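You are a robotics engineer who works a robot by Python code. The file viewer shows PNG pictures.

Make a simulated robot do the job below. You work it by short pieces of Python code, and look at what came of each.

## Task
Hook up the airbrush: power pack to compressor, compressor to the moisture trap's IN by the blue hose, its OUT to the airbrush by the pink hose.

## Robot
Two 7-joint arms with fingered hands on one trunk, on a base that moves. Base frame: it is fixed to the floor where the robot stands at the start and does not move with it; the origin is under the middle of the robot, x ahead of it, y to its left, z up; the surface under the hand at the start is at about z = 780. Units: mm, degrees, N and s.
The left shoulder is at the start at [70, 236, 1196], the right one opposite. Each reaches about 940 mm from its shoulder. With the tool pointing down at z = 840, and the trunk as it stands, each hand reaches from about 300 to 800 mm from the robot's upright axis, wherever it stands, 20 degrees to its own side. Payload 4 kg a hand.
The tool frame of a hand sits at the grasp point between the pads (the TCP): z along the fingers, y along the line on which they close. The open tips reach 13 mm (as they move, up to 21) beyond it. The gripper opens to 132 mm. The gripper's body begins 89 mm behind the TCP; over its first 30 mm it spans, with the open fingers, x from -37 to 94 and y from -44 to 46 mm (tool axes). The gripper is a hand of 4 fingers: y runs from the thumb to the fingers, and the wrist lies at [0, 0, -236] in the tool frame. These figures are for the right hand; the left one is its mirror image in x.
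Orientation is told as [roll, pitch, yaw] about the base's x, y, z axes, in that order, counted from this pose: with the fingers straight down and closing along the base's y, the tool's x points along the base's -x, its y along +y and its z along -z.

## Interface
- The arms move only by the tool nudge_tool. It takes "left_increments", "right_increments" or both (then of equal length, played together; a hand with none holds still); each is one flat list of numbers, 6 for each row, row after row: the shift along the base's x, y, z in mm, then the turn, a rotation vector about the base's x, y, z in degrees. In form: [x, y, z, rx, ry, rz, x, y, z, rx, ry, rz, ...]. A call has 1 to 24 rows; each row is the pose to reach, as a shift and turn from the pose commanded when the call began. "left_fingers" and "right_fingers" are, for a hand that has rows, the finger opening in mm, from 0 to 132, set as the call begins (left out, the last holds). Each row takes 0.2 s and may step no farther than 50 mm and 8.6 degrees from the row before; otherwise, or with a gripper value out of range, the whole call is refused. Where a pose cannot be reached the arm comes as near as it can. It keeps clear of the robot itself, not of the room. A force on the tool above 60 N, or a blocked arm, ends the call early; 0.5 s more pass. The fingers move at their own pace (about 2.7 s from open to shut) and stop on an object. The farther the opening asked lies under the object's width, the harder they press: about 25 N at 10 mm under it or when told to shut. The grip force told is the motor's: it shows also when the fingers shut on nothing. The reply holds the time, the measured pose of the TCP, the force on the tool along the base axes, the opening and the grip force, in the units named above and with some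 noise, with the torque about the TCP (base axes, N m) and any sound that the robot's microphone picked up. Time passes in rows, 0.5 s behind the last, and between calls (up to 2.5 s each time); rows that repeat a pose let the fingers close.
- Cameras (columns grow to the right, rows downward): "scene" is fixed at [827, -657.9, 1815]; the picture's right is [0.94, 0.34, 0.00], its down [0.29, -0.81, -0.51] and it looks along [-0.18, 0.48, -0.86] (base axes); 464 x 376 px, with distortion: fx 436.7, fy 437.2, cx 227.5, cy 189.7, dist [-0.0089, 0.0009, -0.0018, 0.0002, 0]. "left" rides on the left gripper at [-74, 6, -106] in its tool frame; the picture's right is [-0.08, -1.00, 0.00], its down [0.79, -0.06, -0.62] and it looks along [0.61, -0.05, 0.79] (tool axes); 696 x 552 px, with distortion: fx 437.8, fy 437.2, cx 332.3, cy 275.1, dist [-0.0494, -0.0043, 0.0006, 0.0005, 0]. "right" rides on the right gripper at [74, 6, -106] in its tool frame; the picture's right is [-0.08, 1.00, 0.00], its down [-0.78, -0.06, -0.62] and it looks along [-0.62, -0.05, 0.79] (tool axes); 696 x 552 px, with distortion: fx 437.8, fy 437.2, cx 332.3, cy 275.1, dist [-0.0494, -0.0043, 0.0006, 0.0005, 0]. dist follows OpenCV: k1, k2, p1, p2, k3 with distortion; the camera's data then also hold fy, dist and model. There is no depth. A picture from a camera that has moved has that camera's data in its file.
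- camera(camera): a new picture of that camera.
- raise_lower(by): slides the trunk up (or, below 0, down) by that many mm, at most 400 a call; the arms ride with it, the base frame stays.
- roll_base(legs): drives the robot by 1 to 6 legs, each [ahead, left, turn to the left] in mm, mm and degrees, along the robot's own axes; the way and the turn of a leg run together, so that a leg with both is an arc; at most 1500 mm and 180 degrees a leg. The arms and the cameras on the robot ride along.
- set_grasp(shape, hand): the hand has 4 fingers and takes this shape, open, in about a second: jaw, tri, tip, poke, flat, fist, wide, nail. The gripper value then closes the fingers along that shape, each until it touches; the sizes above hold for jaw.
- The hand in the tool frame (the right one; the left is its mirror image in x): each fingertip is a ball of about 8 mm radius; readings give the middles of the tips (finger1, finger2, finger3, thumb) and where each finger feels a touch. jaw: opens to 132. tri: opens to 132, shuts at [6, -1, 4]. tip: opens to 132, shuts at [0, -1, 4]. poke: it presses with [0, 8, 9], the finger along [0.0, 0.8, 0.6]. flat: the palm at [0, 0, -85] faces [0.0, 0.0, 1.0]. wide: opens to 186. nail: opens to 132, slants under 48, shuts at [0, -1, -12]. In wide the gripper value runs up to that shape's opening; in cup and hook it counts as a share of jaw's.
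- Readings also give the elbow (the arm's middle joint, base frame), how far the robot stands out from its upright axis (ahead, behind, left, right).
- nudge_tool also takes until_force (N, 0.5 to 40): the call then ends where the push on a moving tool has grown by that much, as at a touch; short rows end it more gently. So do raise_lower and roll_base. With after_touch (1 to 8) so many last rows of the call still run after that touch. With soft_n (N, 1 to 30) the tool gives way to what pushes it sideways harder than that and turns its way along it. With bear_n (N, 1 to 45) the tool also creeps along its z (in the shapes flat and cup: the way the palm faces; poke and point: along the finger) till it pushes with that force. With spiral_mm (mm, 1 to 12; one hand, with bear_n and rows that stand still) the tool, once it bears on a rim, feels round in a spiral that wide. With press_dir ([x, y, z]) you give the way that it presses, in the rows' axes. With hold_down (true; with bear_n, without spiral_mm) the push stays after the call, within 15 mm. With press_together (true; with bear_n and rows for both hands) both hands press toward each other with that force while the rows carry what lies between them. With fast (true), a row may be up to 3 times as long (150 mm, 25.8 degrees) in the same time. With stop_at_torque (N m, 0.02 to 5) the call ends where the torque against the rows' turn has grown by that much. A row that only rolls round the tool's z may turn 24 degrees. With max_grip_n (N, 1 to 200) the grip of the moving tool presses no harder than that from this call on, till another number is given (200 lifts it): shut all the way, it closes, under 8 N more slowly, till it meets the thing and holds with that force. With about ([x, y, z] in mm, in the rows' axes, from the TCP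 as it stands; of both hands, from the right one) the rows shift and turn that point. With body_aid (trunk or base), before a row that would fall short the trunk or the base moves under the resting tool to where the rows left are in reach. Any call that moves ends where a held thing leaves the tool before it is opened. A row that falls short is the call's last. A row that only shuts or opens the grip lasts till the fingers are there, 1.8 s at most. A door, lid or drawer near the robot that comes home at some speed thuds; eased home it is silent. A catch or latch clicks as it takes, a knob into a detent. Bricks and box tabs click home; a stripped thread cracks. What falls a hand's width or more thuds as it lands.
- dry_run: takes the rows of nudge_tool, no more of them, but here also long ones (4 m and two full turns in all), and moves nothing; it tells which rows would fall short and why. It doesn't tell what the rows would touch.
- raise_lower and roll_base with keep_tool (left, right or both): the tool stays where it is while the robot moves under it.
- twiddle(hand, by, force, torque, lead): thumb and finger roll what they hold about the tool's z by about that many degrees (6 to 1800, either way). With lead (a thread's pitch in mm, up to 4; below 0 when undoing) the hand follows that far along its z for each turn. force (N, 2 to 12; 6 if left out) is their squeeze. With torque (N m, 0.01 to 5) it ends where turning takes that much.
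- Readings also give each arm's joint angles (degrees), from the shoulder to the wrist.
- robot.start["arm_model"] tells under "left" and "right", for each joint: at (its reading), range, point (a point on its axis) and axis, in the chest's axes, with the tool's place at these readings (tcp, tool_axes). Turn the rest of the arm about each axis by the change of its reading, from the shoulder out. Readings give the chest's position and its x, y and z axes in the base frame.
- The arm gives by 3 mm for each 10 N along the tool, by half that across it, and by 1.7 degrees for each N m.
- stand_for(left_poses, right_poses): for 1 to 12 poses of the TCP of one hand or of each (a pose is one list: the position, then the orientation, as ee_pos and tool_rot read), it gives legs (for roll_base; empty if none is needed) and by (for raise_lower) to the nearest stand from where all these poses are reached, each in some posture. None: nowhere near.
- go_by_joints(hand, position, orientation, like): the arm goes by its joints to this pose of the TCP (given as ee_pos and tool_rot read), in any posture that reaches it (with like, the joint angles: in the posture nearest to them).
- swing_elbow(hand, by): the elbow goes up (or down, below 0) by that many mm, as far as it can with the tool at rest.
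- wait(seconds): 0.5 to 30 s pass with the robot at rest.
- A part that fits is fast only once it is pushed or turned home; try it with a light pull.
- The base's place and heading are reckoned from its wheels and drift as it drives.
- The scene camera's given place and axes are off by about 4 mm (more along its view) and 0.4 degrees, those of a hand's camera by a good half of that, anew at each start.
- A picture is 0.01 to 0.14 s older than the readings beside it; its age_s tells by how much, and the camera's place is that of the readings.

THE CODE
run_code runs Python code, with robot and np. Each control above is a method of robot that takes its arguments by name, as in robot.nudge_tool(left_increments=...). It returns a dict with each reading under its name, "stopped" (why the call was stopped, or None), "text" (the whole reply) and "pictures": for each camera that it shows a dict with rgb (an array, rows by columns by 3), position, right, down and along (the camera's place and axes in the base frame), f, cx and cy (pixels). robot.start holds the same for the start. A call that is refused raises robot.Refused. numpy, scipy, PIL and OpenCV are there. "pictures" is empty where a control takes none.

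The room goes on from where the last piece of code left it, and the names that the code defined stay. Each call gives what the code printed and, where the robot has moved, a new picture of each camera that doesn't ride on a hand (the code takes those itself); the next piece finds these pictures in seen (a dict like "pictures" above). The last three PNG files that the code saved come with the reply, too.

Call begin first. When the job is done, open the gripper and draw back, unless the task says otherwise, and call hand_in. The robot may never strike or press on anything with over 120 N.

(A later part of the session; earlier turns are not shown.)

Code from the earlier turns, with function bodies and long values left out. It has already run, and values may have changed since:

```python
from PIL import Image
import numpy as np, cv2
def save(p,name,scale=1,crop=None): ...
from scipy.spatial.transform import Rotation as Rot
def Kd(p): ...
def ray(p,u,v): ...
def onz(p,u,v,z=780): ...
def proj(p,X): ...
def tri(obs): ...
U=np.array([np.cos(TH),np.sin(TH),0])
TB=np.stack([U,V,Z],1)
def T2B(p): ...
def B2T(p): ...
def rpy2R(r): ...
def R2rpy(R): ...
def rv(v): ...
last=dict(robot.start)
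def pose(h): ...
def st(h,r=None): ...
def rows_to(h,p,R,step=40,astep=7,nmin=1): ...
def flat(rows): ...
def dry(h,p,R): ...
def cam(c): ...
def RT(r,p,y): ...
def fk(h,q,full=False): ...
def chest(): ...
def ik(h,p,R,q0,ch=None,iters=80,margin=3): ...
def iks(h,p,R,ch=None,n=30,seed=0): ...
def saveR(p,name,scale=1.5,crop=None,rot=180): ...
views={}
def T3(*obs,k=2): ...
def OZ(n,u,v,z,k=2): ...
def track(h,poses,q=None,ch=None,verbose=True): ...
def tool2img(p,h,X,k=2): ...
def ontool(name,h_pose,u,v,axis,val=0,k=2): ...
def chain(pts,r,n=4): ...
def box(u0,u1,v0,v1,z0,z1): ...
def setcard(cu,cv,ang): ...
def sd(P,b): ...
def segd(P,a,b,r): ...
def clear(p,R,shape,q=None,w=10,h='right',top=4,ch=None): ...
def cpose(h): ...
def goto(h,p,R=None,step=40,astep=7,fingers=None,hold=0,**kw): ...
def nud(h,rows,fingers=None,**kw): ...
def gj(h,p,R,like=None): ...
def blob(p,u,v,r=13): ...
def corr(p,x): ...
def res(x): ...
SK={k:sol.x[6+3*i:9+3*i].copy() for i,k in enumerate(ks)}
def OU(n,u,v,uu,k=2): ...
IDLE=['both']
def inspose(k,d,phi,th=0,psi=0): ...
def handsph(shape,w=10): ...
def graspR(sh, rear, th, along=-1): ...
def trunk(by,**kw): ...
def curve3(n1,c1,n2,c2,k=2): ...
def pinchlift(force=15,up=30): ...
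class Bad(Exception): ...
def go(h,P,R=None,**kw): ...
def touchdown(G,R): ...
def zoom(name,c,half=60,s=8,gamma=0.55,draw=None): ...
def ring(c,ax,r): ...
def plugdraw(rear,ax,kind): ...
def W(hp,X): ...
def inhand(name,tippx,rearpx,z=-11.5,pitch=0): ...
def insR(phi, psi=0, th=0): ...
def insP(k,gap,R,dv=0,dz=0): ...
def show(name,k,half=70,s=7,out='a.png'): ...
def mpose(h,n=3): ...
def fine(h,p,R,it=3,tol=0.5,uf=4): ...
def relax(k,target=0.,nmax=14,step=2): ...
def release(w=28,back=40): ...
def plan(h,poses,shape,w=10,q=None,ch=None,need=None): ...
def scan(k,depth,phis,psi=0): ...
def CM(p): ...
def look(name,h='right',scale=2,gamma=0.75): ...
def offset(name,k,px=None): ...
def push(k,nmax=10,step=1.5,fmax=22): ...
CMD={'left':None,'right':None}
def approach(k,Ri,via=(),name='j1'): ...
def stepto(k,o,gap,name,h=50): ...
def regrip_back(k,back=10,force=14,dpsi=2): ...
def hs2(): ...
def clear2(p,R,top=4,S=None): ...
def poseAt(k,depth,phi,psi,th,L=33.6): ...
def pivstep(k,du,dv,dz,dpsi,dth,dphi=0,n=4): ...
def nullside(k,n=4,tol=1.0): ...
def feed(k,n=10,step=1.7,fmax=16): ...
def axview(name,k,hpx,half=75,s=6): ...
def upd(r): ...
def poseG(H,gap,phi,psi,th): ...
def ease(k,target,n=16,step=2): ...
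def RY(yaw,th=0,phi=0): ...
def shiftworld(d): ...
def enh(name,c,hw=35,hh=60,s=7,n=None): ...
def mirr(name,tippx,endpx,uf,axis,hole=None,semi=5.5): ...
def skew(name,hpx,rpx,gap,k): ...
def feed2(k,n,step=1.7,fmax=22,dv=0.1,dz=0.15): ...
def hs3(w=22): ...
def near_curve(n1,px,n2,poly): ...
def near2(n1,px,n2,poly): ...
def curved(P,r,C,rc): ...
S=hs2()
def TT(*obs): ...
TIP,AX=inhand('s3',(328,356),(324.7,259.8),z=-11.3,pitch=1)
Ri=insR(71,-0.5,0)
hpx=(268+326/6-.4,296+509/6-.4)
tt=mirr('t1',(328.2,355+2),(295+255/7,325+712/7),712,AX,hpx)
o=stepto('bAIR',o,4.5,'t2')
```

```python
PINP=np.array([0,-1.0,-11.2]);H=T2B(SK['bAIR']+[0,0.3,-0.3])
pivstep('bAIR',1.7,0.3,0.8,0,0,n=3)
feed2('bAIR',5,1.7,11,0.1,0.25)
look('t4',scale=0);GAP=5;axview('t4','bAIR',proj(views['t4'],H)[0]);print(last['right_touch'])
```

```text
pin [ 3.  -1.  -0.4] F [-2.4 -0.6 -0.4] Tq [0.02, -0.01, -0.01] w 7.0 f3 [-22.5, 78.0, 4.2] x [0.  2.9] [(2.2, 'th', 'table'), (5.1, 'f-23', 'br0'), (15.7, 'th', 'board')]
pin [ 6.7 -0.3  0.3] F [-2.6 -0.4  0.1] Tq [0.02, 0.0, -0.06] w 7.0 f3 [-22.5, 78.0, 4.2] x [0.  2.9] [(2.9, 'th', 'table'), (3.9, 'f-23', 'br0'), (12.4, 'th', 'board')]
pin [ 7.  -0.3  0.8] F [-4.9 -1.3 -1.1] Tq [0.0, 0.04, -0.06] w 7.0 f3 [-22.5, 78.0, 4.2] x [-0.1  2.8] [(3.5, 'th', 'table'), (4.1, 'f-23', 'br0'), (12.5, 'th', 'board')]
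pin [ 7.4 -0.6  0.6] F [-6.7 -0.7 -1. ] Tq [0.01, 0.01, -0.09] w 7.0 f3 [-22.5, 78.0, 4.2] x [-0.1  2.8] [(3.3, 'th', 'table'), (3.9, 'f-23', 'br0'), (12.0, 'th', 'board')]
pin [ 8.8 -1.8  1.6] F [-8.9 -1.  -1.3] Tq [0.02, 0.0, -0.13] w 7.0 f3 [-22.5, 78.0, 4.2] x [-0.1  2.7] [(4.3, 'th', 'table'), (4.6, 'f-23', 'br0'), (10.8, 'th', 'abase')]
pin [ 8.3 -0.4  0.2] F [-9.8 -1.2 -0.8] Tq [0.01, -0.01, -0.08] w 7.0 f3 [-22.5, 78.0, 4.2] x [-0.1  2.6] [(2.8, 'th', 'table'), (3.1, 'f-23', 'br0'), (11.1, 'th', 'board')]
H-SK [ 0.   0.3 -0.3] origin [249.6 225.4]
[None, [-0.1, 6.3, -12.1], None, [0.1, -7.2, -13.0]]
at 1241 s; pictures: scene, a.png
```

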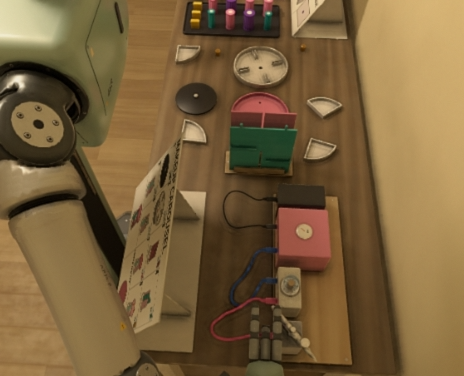

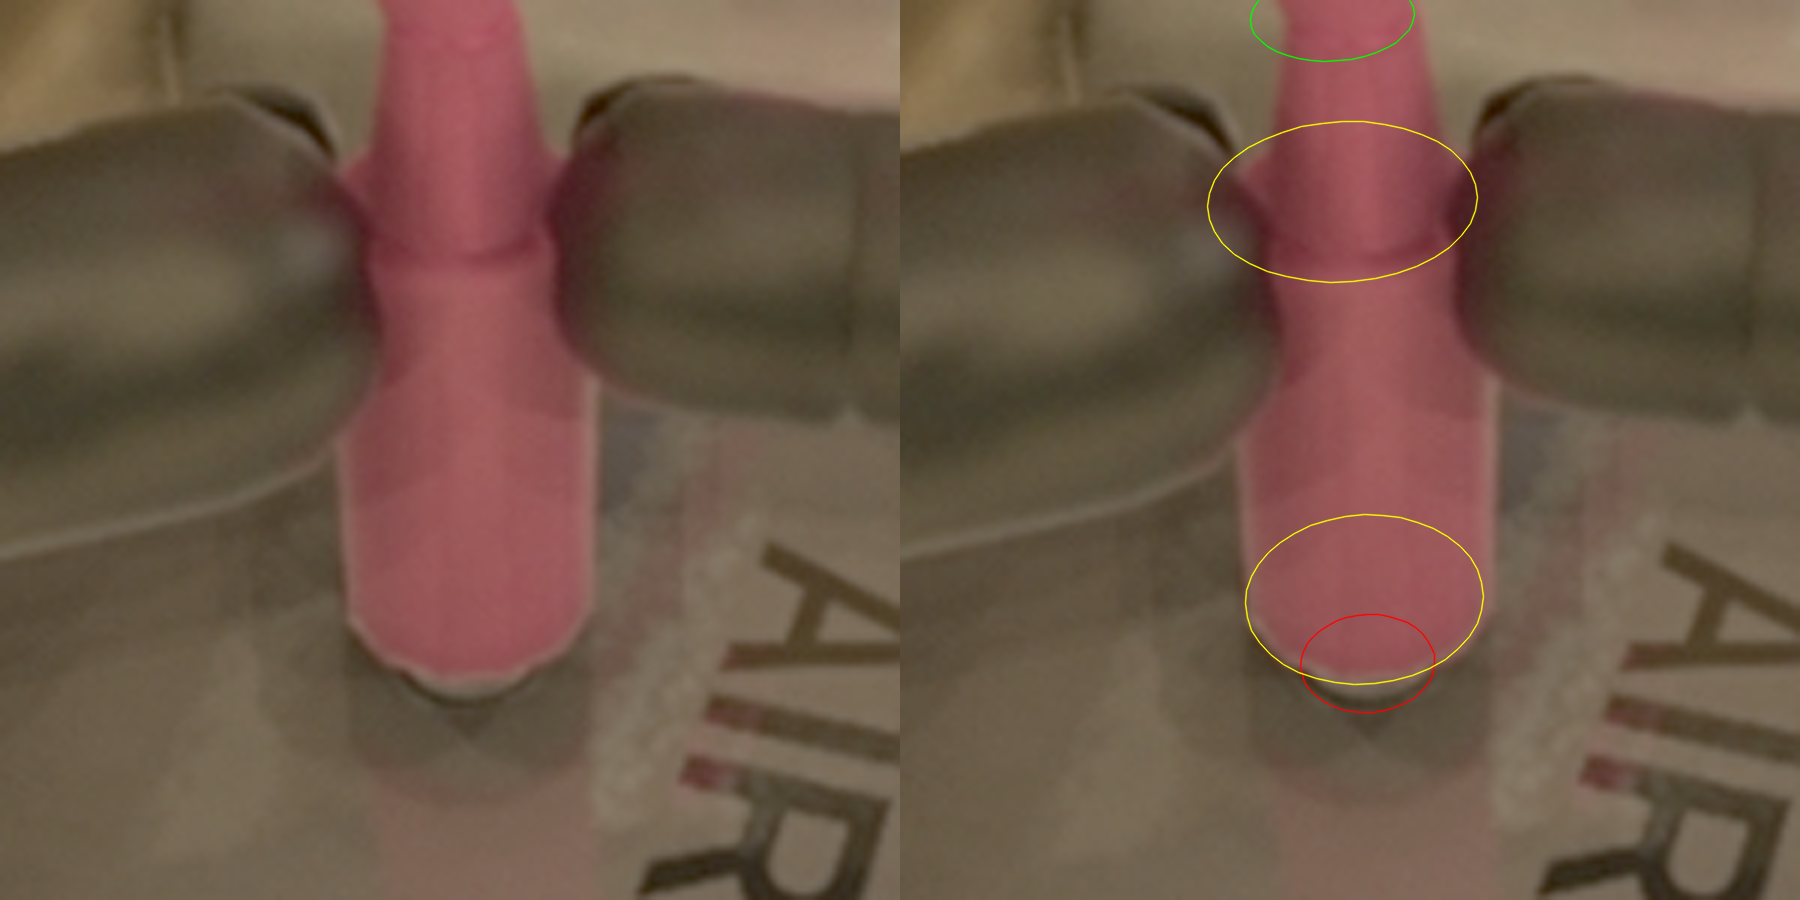

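```python
feed2('bAIR',9,1.7,20,-0.1,0.0)
look('t5',scale=0);GAP=0;axview('t5','bAIR',proj(views['t5'],H)[0]);print(last['right_touch'])
```

```text
pin [ 8.7 -0.4  0.6] F [-11.5  -1.3  -1.9] Tq [-0.01, -0.01, -0.17] w 7.0 f3 [-22.5, 78.0, 4.2] x [-0.2  2.6] [(3.2, 'f-23', 'br0'), (3.4, 'th', 'table'), (11.0, 'th', 'abase')]
HEARD snap 1242.6
pin [12.1 -1.9  1.1] F [-9.7 -1.4 -1.6] Tq [0.03, 0.02, -0.13] w 7.0 f3 [-22.5, 78.0, 4.2] x [-0.2  2.6] [(3.1, 'f-23', 'br0'), (3.9, 'th', 'table'), (7.6, 'th', 'abase')]
H-SK [ 0.   0.3 -0.3] origin [251.7 217.8]
[None, [0.2, 6.0, -12.1], None, [0.2, -6.7, -13.5]]
at 1243 s; pictures: scene, a.png
```

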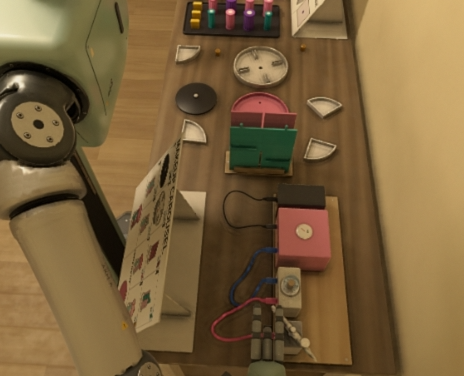

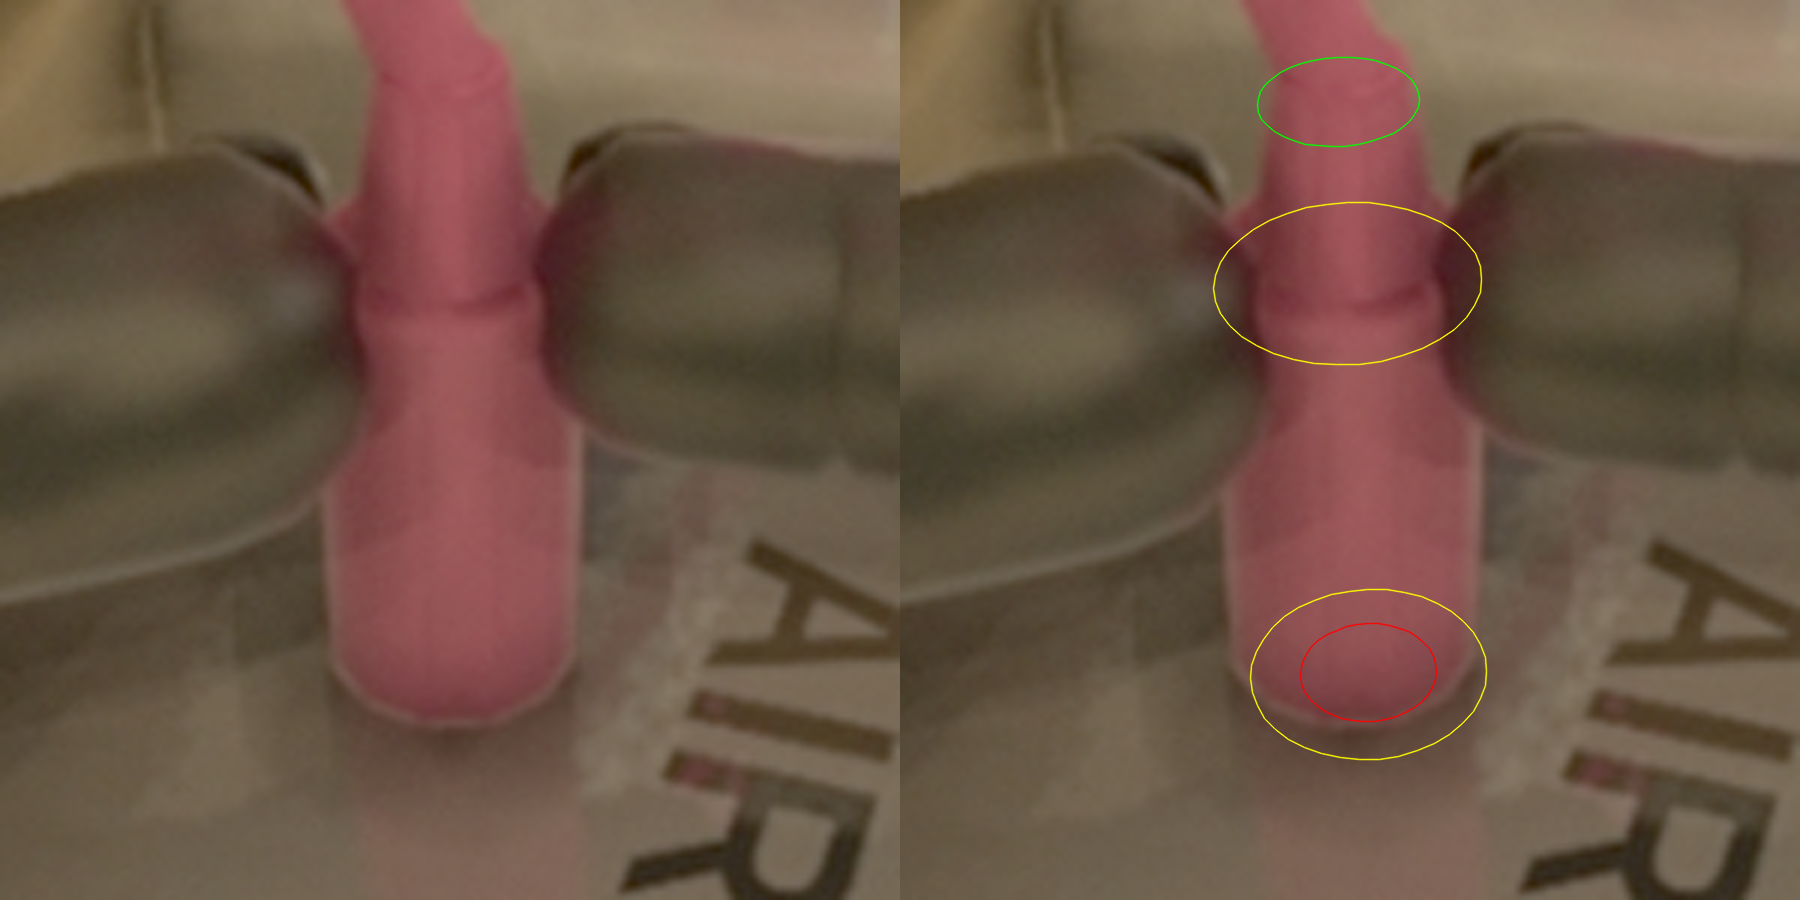

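```python
feed2('bAIR',3,1.7,13.5,-0.2,-0.2)
ease('bAIR',1.5)
feed('bAIR',3,1.5,0.5)
S3=hs3(17);p,R=pose('right');R2=TB@rv([-3,0,0])@TB.T@R;c=p+R@PINP;p2=c-R2@PINP
for pp,RR in [(p,R),(p2,R2),(p2-U*6-R2[:,2]*4,R2),(p2-U*14-R2[:,2]*14,R2),(p2-U*25-R2[:,2]*35+[0,0,5],R2),(p2-U*40-R2[:,2]*60+[0,0,25],R2)]:print(clear2(pp,RR,S=S3,top=3))
```

```text
pin [13.8 -0.8  0.1] F [-10.8  -1.4  -1.3] Tq [0.03, -0.01, -0.11] w 7.0 f3 [-22.5, 78.0, 4.2] x [-0.1  2.7] [(1.6, 'f-23', 'br0'), (2.7, 'th', 'table'), (5.9, 'th', 'abase')]
pin [14.1 -1.1 -0.3] F [-14.1  -1.3  -0.9] Tq [-0.01, -0.05, -0.16] w 7.0 f3 [-22.5, 78.0, 4.2] x [-0.1  2.7] [(1.2, 'f-23', 'br0'), (2.3, 'th', 'table'), (5.5, 'th', 'abase')]
pin [13.9 -1.  -0.3] F [-11.5  -1.7  -0.6] Tq [-0.01, -0.03, -0.11] w 7.0 f3 [-22.5, 78.0, 4.2] x [-0.1  2.8] [(1.3, 'f-23', 'br0'), (2.3, 'th', 'table'), (5.7, 'th', 'abase')]
pin [13.7 -1.1 -0.3] F [-7.5 -0.9 -0.3] Tq [0.0, -0.03, -0.12] w 7.0 f3 [-22.5, 78.0, 4.2] x [0.  2.9] [(1.5, 'f-23', 'br0'), (2.3, 'th', 'table'), (5.8, 'th', 'abase')]
pin [13.5 -1.2 -0.3] F [-5.2 -0.3 -0.8] Tq [0.01, -0.01, -0.05] w 7.0 f3 [-22.5, 78.0, 4.2] x [0.  2.9] [(1.5, 'f-23', 'br0'), (2.3, 'th', 'table'), (5.9, 'th', 'abase')]
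pin [12.7 -2.5 -0.1] F [-1.4 -0.  -1.8] Tq [0.04, 0.01, -0.06] w 7.0 f3 [-22.5, 78.0, 4.2] x [0.1 3.1] [(2.4, 'f-23', 'br0'), (2.5, 'th', 'table'), (6.6, 'th', 'abase')]
pin [12.4 -2.5 -0. ] F [ 4.4  0.3 -1.8] Tq [0.03, 0.02, 0.06] w 6.9 f3 [-22.5, 78.0, 4.2] x [0.1 3.1] [(2.5, 'f-23', 'br0'), (2.7, 'th', 'table'), (6.9, 'th', 'abase')]
pin [12.4 -2.5 -0.2] F [2.6 0.7 0.3] Tq [0.02, 0.03, 0.01] w 6.9 f3 [-22.5, 78.0, 4.2] x [0.2 3.1] [(2.3, 'f-23', 'br0'), (2.5, 'th', 'table'), (6.8, 'th', 'board')]
pin [12.2 -1.5 -0.6] F [-0.2  0.3  2.1] Tq [-0.0, -0.04, -0.03] w 7.0 f3 [-22.5, 78.0, 4.2] x [0.2 3. ] [(1.7, 'f-23', 'br0'), (2.1, 'th', 'table'), (6.8, 'th', 'board')]
pin [12.4 -1.5 -0.4] F [-4.3 -0.2  0.5] Tq [-0.04, -0.03, -0.03] w 7.0 f3 [-22.5, 78.0, 4.2] x [0.  2.9] [(1.7, 'f-23', 'br0'), (2.3, 'th', 'table'), (6.9, 'th', 'board')]
[(-0.3, 'th', 'table'), (5.7, 'th', 'board'), (6.9, 'th', 'abase')]
[(2.2, 'th', 'table'), (6.5, 'th', 'board'), (7.0, 'th', 'abase')]
[(3.7, 'th', 'table'), (13.1, 'th', 'abase'), (13.4, 'th', 'board')]
[(8.6, 'th', 'table'), (21.5, 'th', 'abase'), (23.1, 'th', 'board')]
[(26.3, 'th', 'table'), (38.4, 'th', 'abase'), (38.7, 'f0', 'abase')]
[(60.2, 'th', 'table'), (62.8, 'th', 'abase'), (65.6, 'f0', 'abase')]
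at 1252 s; pictures: scene
```

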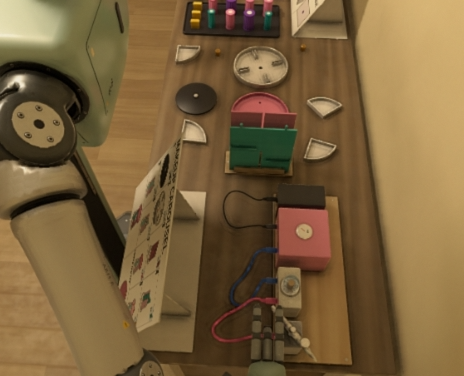

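```python
pivstep('bAIR',-1.7,0,0,0,0,n=3)
nud('right',[[0]*6]*5,17.5);upd(robot.wait(seconds=0.5));CMD['right']=None;st('right')
p,R=cpose('right');R2=TB@rv([-3,0,0])@TB.T@R;c=p+R@PINP;p2=c-R2@PINP
for pp,stp in [(p2-U*2-R2[:,2]*3,2),(p2-U*6-R2[:,2]*16,3),(p2-U*20-R2[:,2]*38+[0,0,5],5),(p2-U*40-R2[:,2]*60+[0,0,25],8)]:go('right',B2T(pp),R2,step=stp,astep=1.5,until_force=4)
st('right');look('u1',scale=2)
```

```text
pin [12.2 -1.6 -0.1] F [-0.8  0.1 -0.2] Tq [-0.02, -0.03, -0.01] w 7.0 f3 [-22.5, 78.0, 4.2] x [0.  3.1] [(2.3, 'f-23', 'br0'), (2.5, 'th', 'table'), (7.0, 'th', 'board')]
right T [ 690.8 -645.4  832.5] rpy [71.2 -3.1 17.4] F_T [-0.3  0.5 -0.1] w 17.2 g 0.1 elb [ 479.1 -808.5 1195.6] q [  50.2   56.9 -106.9   54.1   -7.2   78.2   26.8] stop None
right T [ 650.4 -701.5  879.5] rpy [68.3 -3.1 17.6] F_T [-0.1  0.4  0.3] w 17.2 g 0.1 elb [ 445.9 -850.8 1257.9] q [  61.5   69.  -117.9   65.5  -11.1   77.4   22.3] stop None
at 1263 s; pictures: scene, u1.png
```

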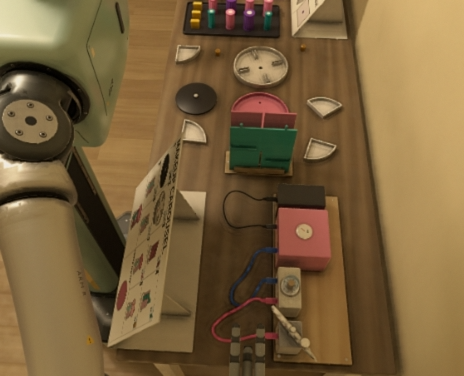

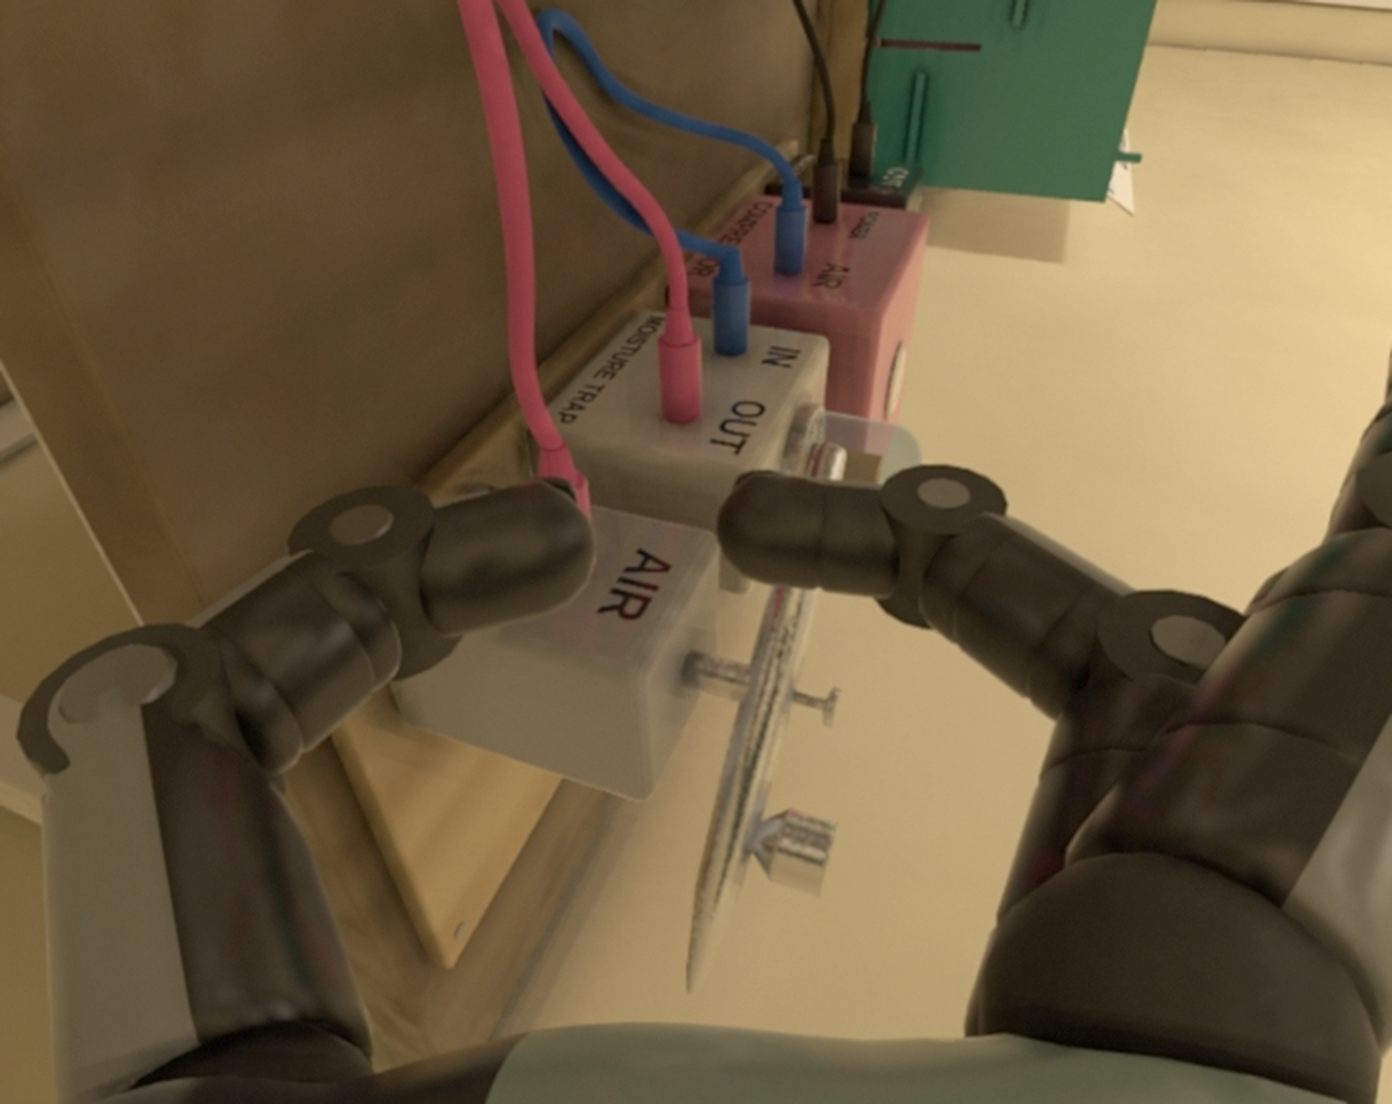

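```python
IDLE[0]='open'
go('right',[630,-710,950],RY(0,0,45),step=12,astep=5)
r=upd(robot.raise_lower(by=115,keep_tool='right'));CMD['right']=None;CMD['left']=None;print(r['stopped'],B2T(last['chest position']))
ps=[(T2B([650,-660,990]),RY(0,-5,20)),(T2B([728,-615,965]),RY(0,-20,0)),(T2B([728,-490,950]),RY(0,-20,0)),(T2B([728,-350,925]),RY(0,-20,0))]
plan('right',ps,'nail',w=60,need=15)
go('right',B2T(ps[0][0]),ps[0][1],step=15,astep=5,fingers=70)
for i,(p_,R_) in enumerate(ps[1:]):
    go('right',B2T(p_),R_,step=15,astep=5,hold=2);look('v%d'%i,scale=1.5)
```

```text
None [ 252.7 -301.5 1455.3]
[ 650. -660.  990.] e0 [  92.   71. -125.  103.  -51.   13.   31.] [(102, 'cam', 'card'), (109, 'th', 'brush'), (120, 'f0', 'brush')]
[ 728. -615.  965.] e0 [  88.   34. -127.   75.  -68.   21.   40.] [(46, 'th', 'brush'), (62, 'f0', 'brush'), (65, 'f-23', 'brush')]
[ 728. -490.  950.] e0 [  84.   21. -122.   74.  -68.   20.   52.] [(49, 'th', 'brush'), (66, 'f-23', 'comp'), (73, 'f0', 'comp')]
[ 728. -350.  925.] e0 [  78.    2. -121.   58.  -68.   23.   59.] [(37, 'f-23', 'rack'), (37, 'f23', 'rack'), (49, 'th', 'comp')]
at 1279 s; pictures: scene, v0.png, v1.png, v2.png
```

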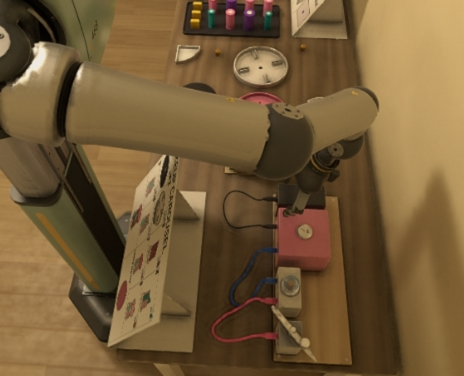

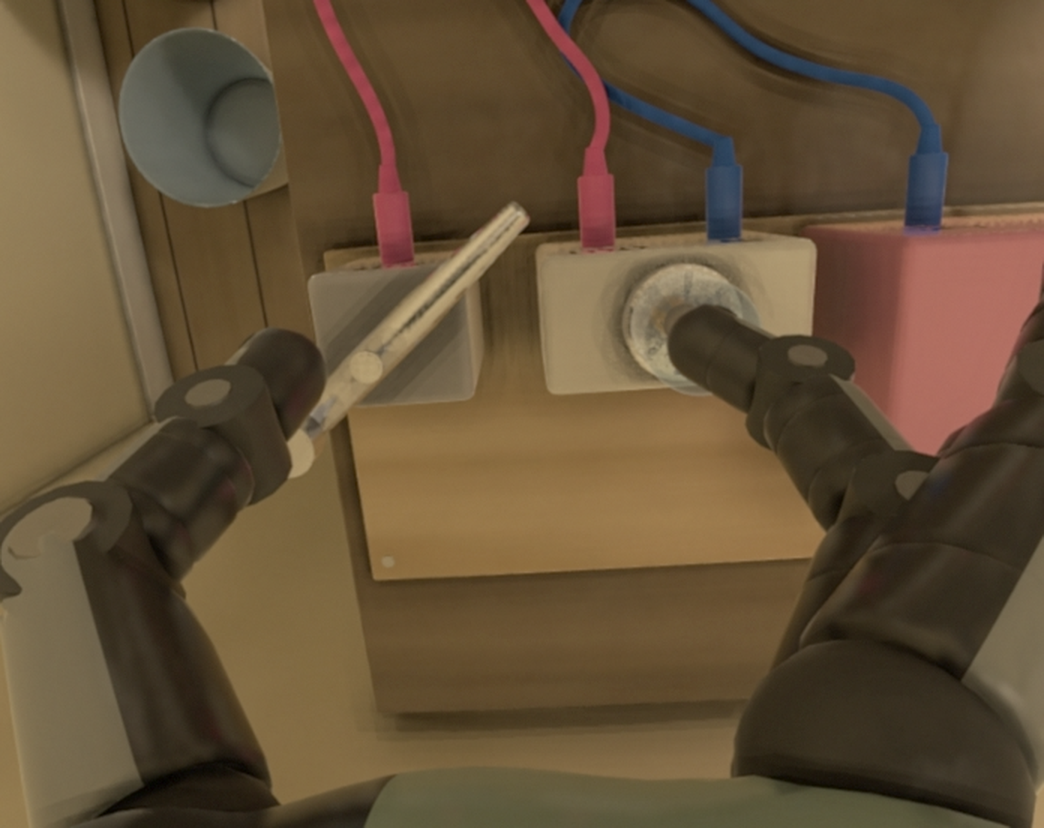

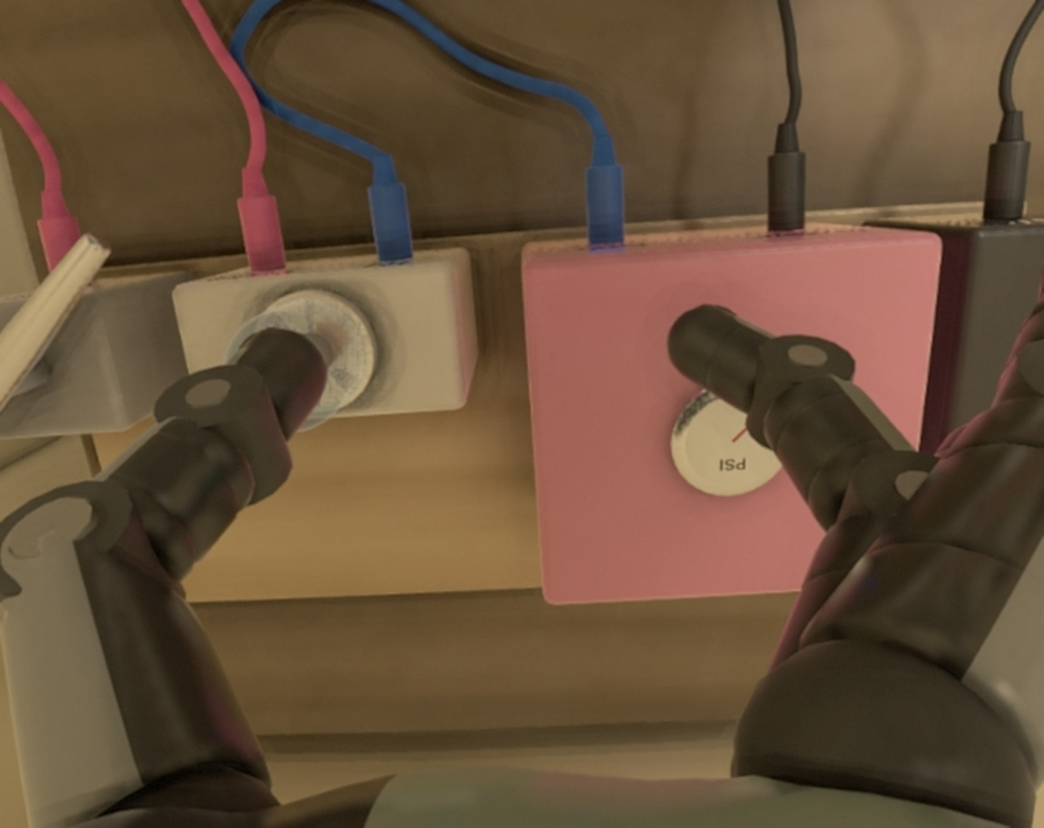

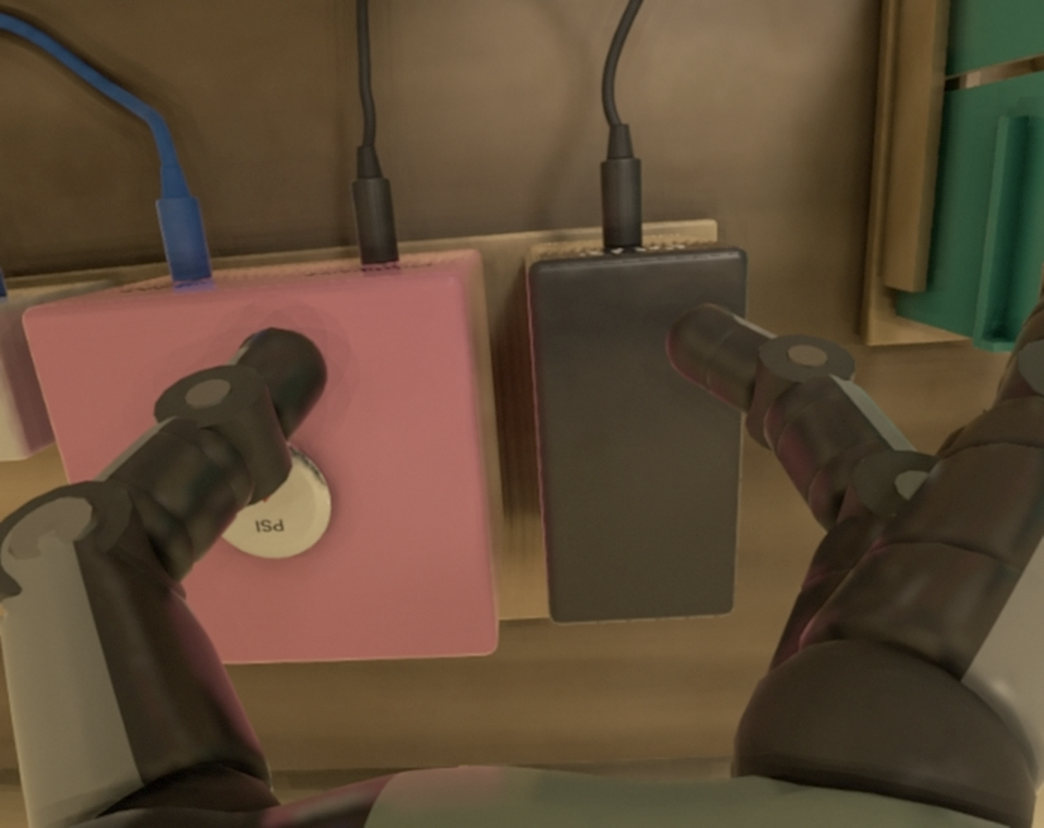

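```python
def crops(L,out='a.png',h=28,s=8):
    ims=[zoom(n,(u/1.5,v/1.5),h,s,gamma=0.5) for n,u,v in L]
    Image.fromarray(np.vstack([np.hstack(ims[:3]),np.hstack(ims[3:])])).save(out)
CR0=[('v0',397,255),('v0',598,240),('v1',394,252),('v1',606,238),('v2',379,252),('v2',623,238)]
crops(CR0)
```

```text
at 1279 s; pictures: a.png
```

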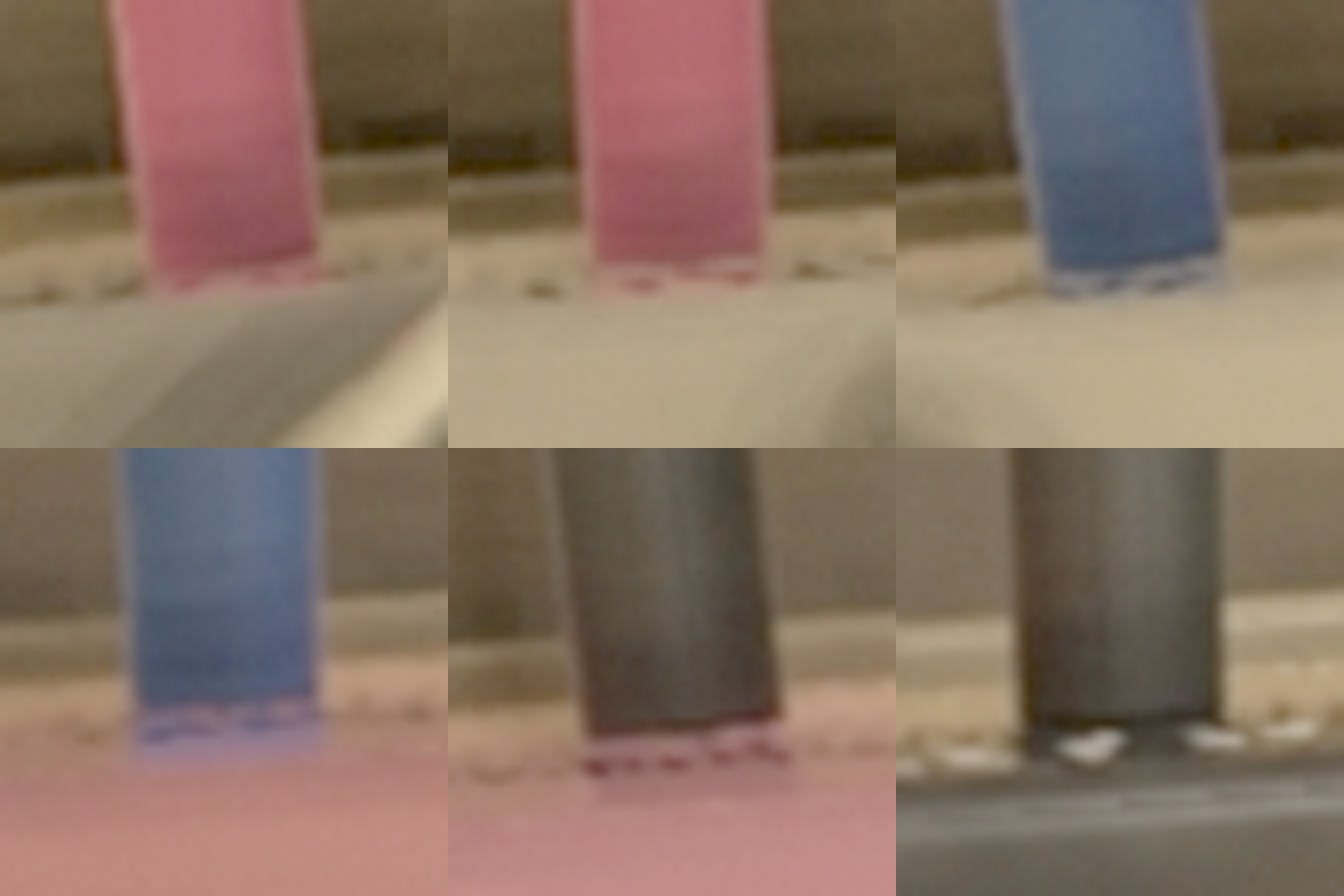

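```python
ps=[(T2B([690,-380,1010]),RY(0,-10,0)),(T2B([600,-410,1095]),RY(0))]
plan('right',ps,'nail',w=70,need=25)
for p_,R_ in ps:go('right',B2T(p_),R_,step=20,hold=1)
r=upd(robot.roll_base(legs=[[-215,0,0]]));CMD['right']=None;CMD['left']=None
print(r['stopped'],last['robot x, y, heading'],B2T(last['chest position']))
upd(robot.set_grasp(shape='jaw',hand='right'));CMD['right']=None;st('right');print(last['right_fingertips'])
ps=[(T2B([350,-450,1060]),RY(0)),(T2B([320,-478,960]),RY(0)),(T2B([295,-478,860]),RY(0)),(T2B([285,-478,797]),RY(0)),(T2B([400,-478,797]),RY(0))]
plan('right',ps[:4],'jaw',w=132)
rows=[];p0,R0=cpose('right')
for p_,R_ in ps:rows+=list(p_-p0)+list(Rot.from_matrix(R_@R0.T).as_rotvec(degrees=True))
print(robot.dry_run(right_increments=[float(x) for x in rows])['text'])
look('w1',scale=1.5)
```

```text
[ 690. -380. 1010.] e0 [  83.   21. -106.   96.  -74.    2.   74.] [(78, 'f-23', 'rack'), (83, 'f23', 'rack'), (114, 'f0', 'rack')]
[ 600. -410. 1095.] e0 [  90.   31. -102.  132.  -81.   -7.  100.] [(104, 'f23', 'card'), (124, 'f0', 'card'), (125, 'th', 'card')]
None [125.6, -279.4, 17.1] [  34.5 -300.  1463. ]
right T [ 384.1 -412.4 1096.8] rpy [-0.1  0.1 17.5] F_T [-0.9  0.9 -0.3] w 128.6 g 0.0 elb [ 421.5 -676.1 1505.1] q [  99.5   27.9 -112.3  132.7  -71.2   -5.7  102. ] stop None
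[[23.8, 74.9, 5.3], [-0.3, 72.6, 6.1], [-23.4, 73.3, 7.1], [-0.7, -72.1, 3.6]]
[ 350. -450. 1060.] e0 [  95.   34. -118.  137.  -69.  -15.   99.] [(88, 'f-23', 'card'), (107, 'th', 'card'), (108, 'f0', 'card')]
[ 320. -478.  960.] e0 [  81.   37. -126.  129.  -60.  -31.   86.] [(64, 'f-23', 'card'), (82, 'th', 'card'), (84, 'f0', 'card')]
[ 295. -478.  860.] e0 [  67.   35. -130.  116.  -46.  -38.   72.] [(35, 'f-23', 'card'), (54, 'th', 'card'), (55, 'f0', 'card')]
[ 285. -478.  797.] e0 [  60.   32. -132.  105.  -36.  -38.   64.] [(13, 'f-23', 'card'), (32, 'th', 'card'), (34, 'f0', 'card')]
every row is in reach
right fingertips at the last pose, as now bent (base frame): [[479.0, -272.0, 791.0], [501.0, -265.0, 791.0], [523.0, -259.0, 789.0], [546.0, -408.0, 793.0]]
at 1288 s; pictures: scene, w1.png
```

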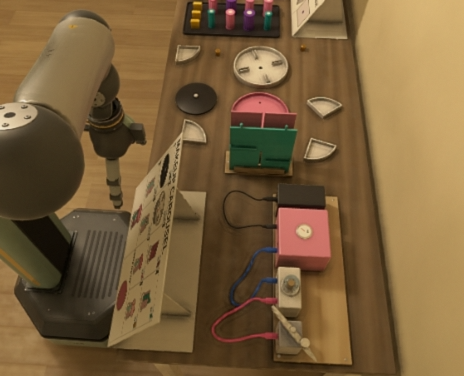

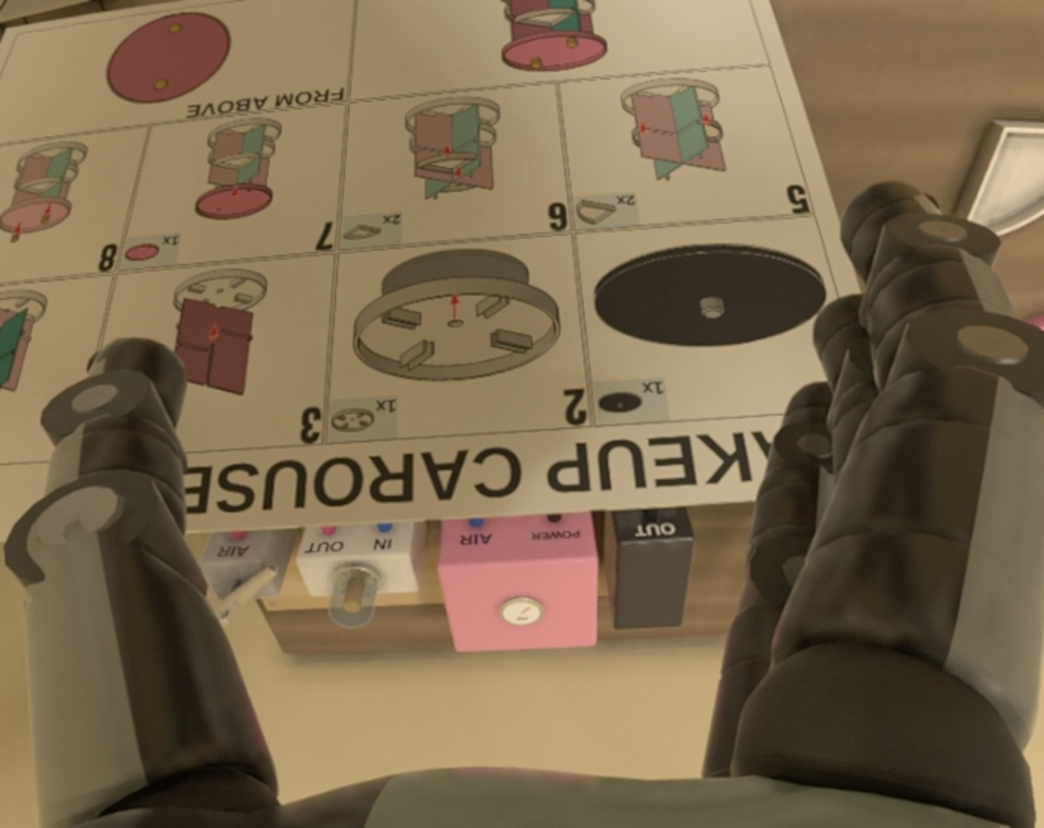

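```python
for p_,R_ in ps[:3]:go('right',B2T(p_),R_,step=20,fingers=132)
go('right',[280,-478,830],RY(0),step=8,hold=2,until_force=3);st('right');print(last['right_fingertips'])
look('w2',scale=1.5)
def cmpscene(out='cmp.png',k=2):
    a=robot.start['pictures']['scene']['rgb'];b=look('sc','scene',scale=0)['rgb']
    f=lambda x:cv2.resize((255*(x/255.)**0.75).astype(np.uint8),None,fx=k,fy=k,interpolation=cv2.INTER_CUBIC)
    Image.fromarray(np.hstack([f(a),f(b)])).save(out)
cmpscene()
```

```text
right T [ 277.7 -477.8  829.5] rpy [-0.1  0.1 17.5] F_T [ 0.4 -0.5  0.1] w 131.6 g 0.1 elb [ 344.3 -722.6 1292.3] q [  58.8   36.1 -125.4  112.3  -44.4  -42.1   66.3] stop None
[[23.3, 74.0, 4.6], [0.4, 74.2, 5.1], [-23.1, 73.2, 7.1], [0.6, -76.6, 2.8]]
at 1296 s; pictures: scene, w2.png, cmp.png
```

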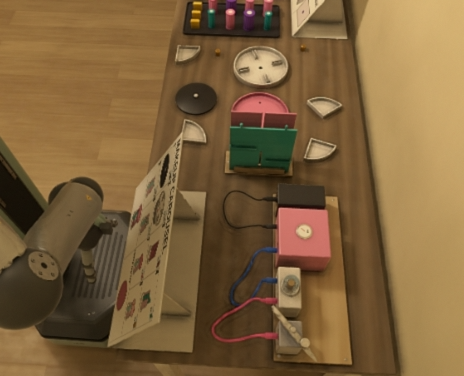

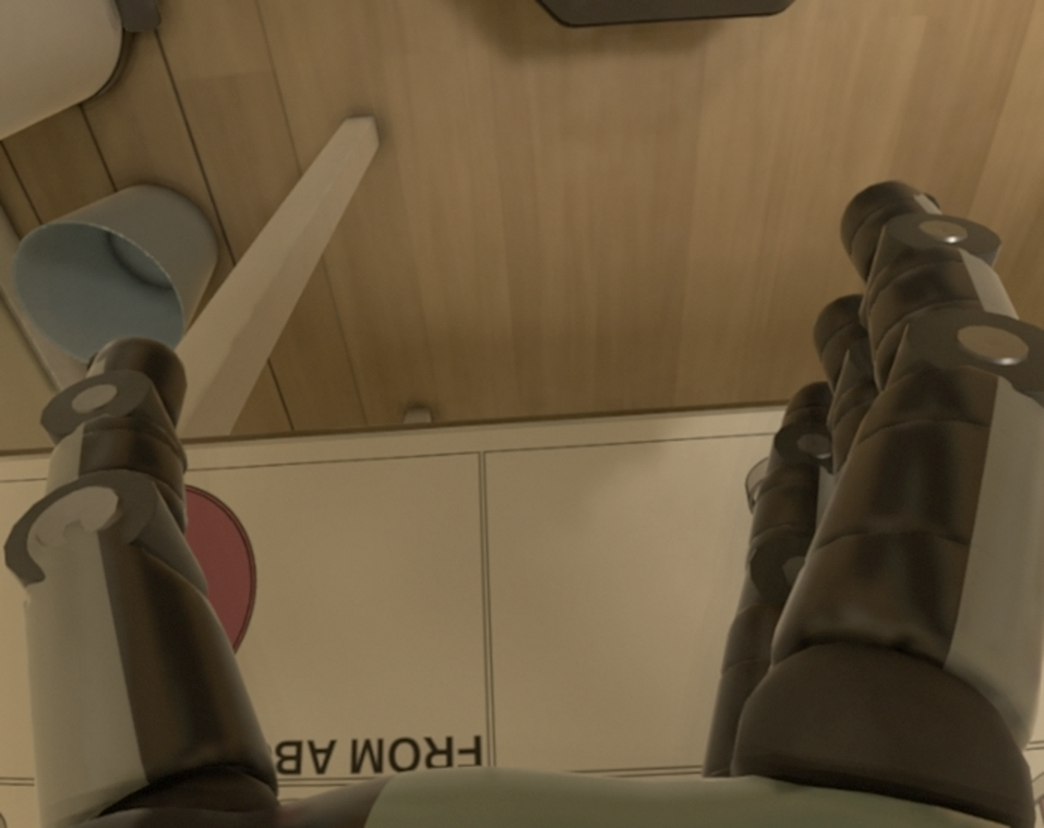

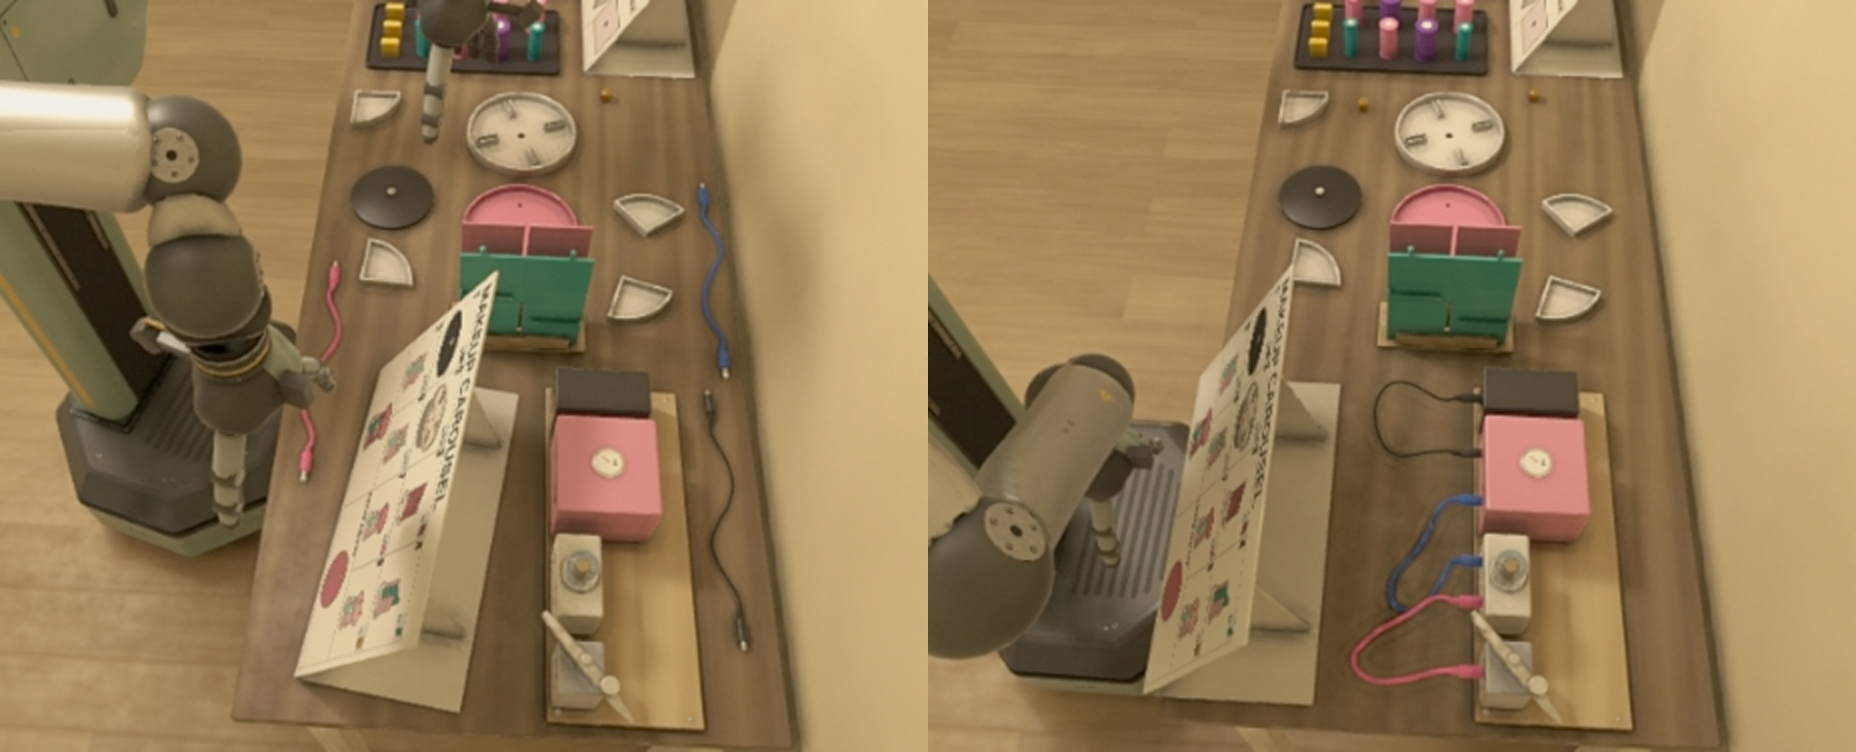

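```python
views['st0']=robot.start['pictures']['scene']
def cardpose(n,FR,BR_,BL,k=2):
    a,b,c=[OZ(n,*p,783,k=k) for p in (FR,BR_,BL)];ce=(a+c)/2;d=c-b;print(n,'FR',a,'BR',b,'BL',c,'centre',ce,'ang',np.degrees(-np.arctan2(d[0],d[1])));return ce
c0=cardpose('st0',(296,677),(460,710),(518,394));cardpose('sc',(216,691),(385,703),(412,384))
print('edge',OZ('w2',200,440,783,k=1.5),OZ('w2',770,405,783,k=1.5))
go('right',[280,-476,799.5],RY(0),step=5,hold=1,until_force=3)
r=goto('right',T2B([345,-476,799.5]),RY(0),step=3,hold=2,until_force=6);st('right');print(last['right_touch'],B2T(last['right_mean force']))
cmpscene()
```

```text
st0 FR [ 399.7 -666.   783. ] BR [ 589.  -693.1  783. ] BL [ 649.9 -280.3  783. ] centre [ 524.8 -473.1  783. ] ang -8.39681767991763
sc FR [ 310.9 -685.8  783. ] BR [ 504.1 -689.6  783. ] BL [ 504.6 -271.2  783. ] centre [ 407.7 -478.5  783. ] ang -0.07503933458631751
edge [ 326.7 -573.2  783. ] [ 325.4 -396.2  783. ]
right T [ 343.7 -475.1  799.4] rpy [ 0.1  0.  17.7] F_T [-1.  -0.5  1.1] w 131.6 g 0.1 elb [ 347.7 -712.2 1286.1] q [  56.6   34.3 -118.8   99.4  -44.4  -33.9   57.7] stop None
[None, None, [-29.1, 74.4, 9.4], None] [-1.2  0.4  0.8]
at 1304 s; pictures: scene, cmp.png
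```

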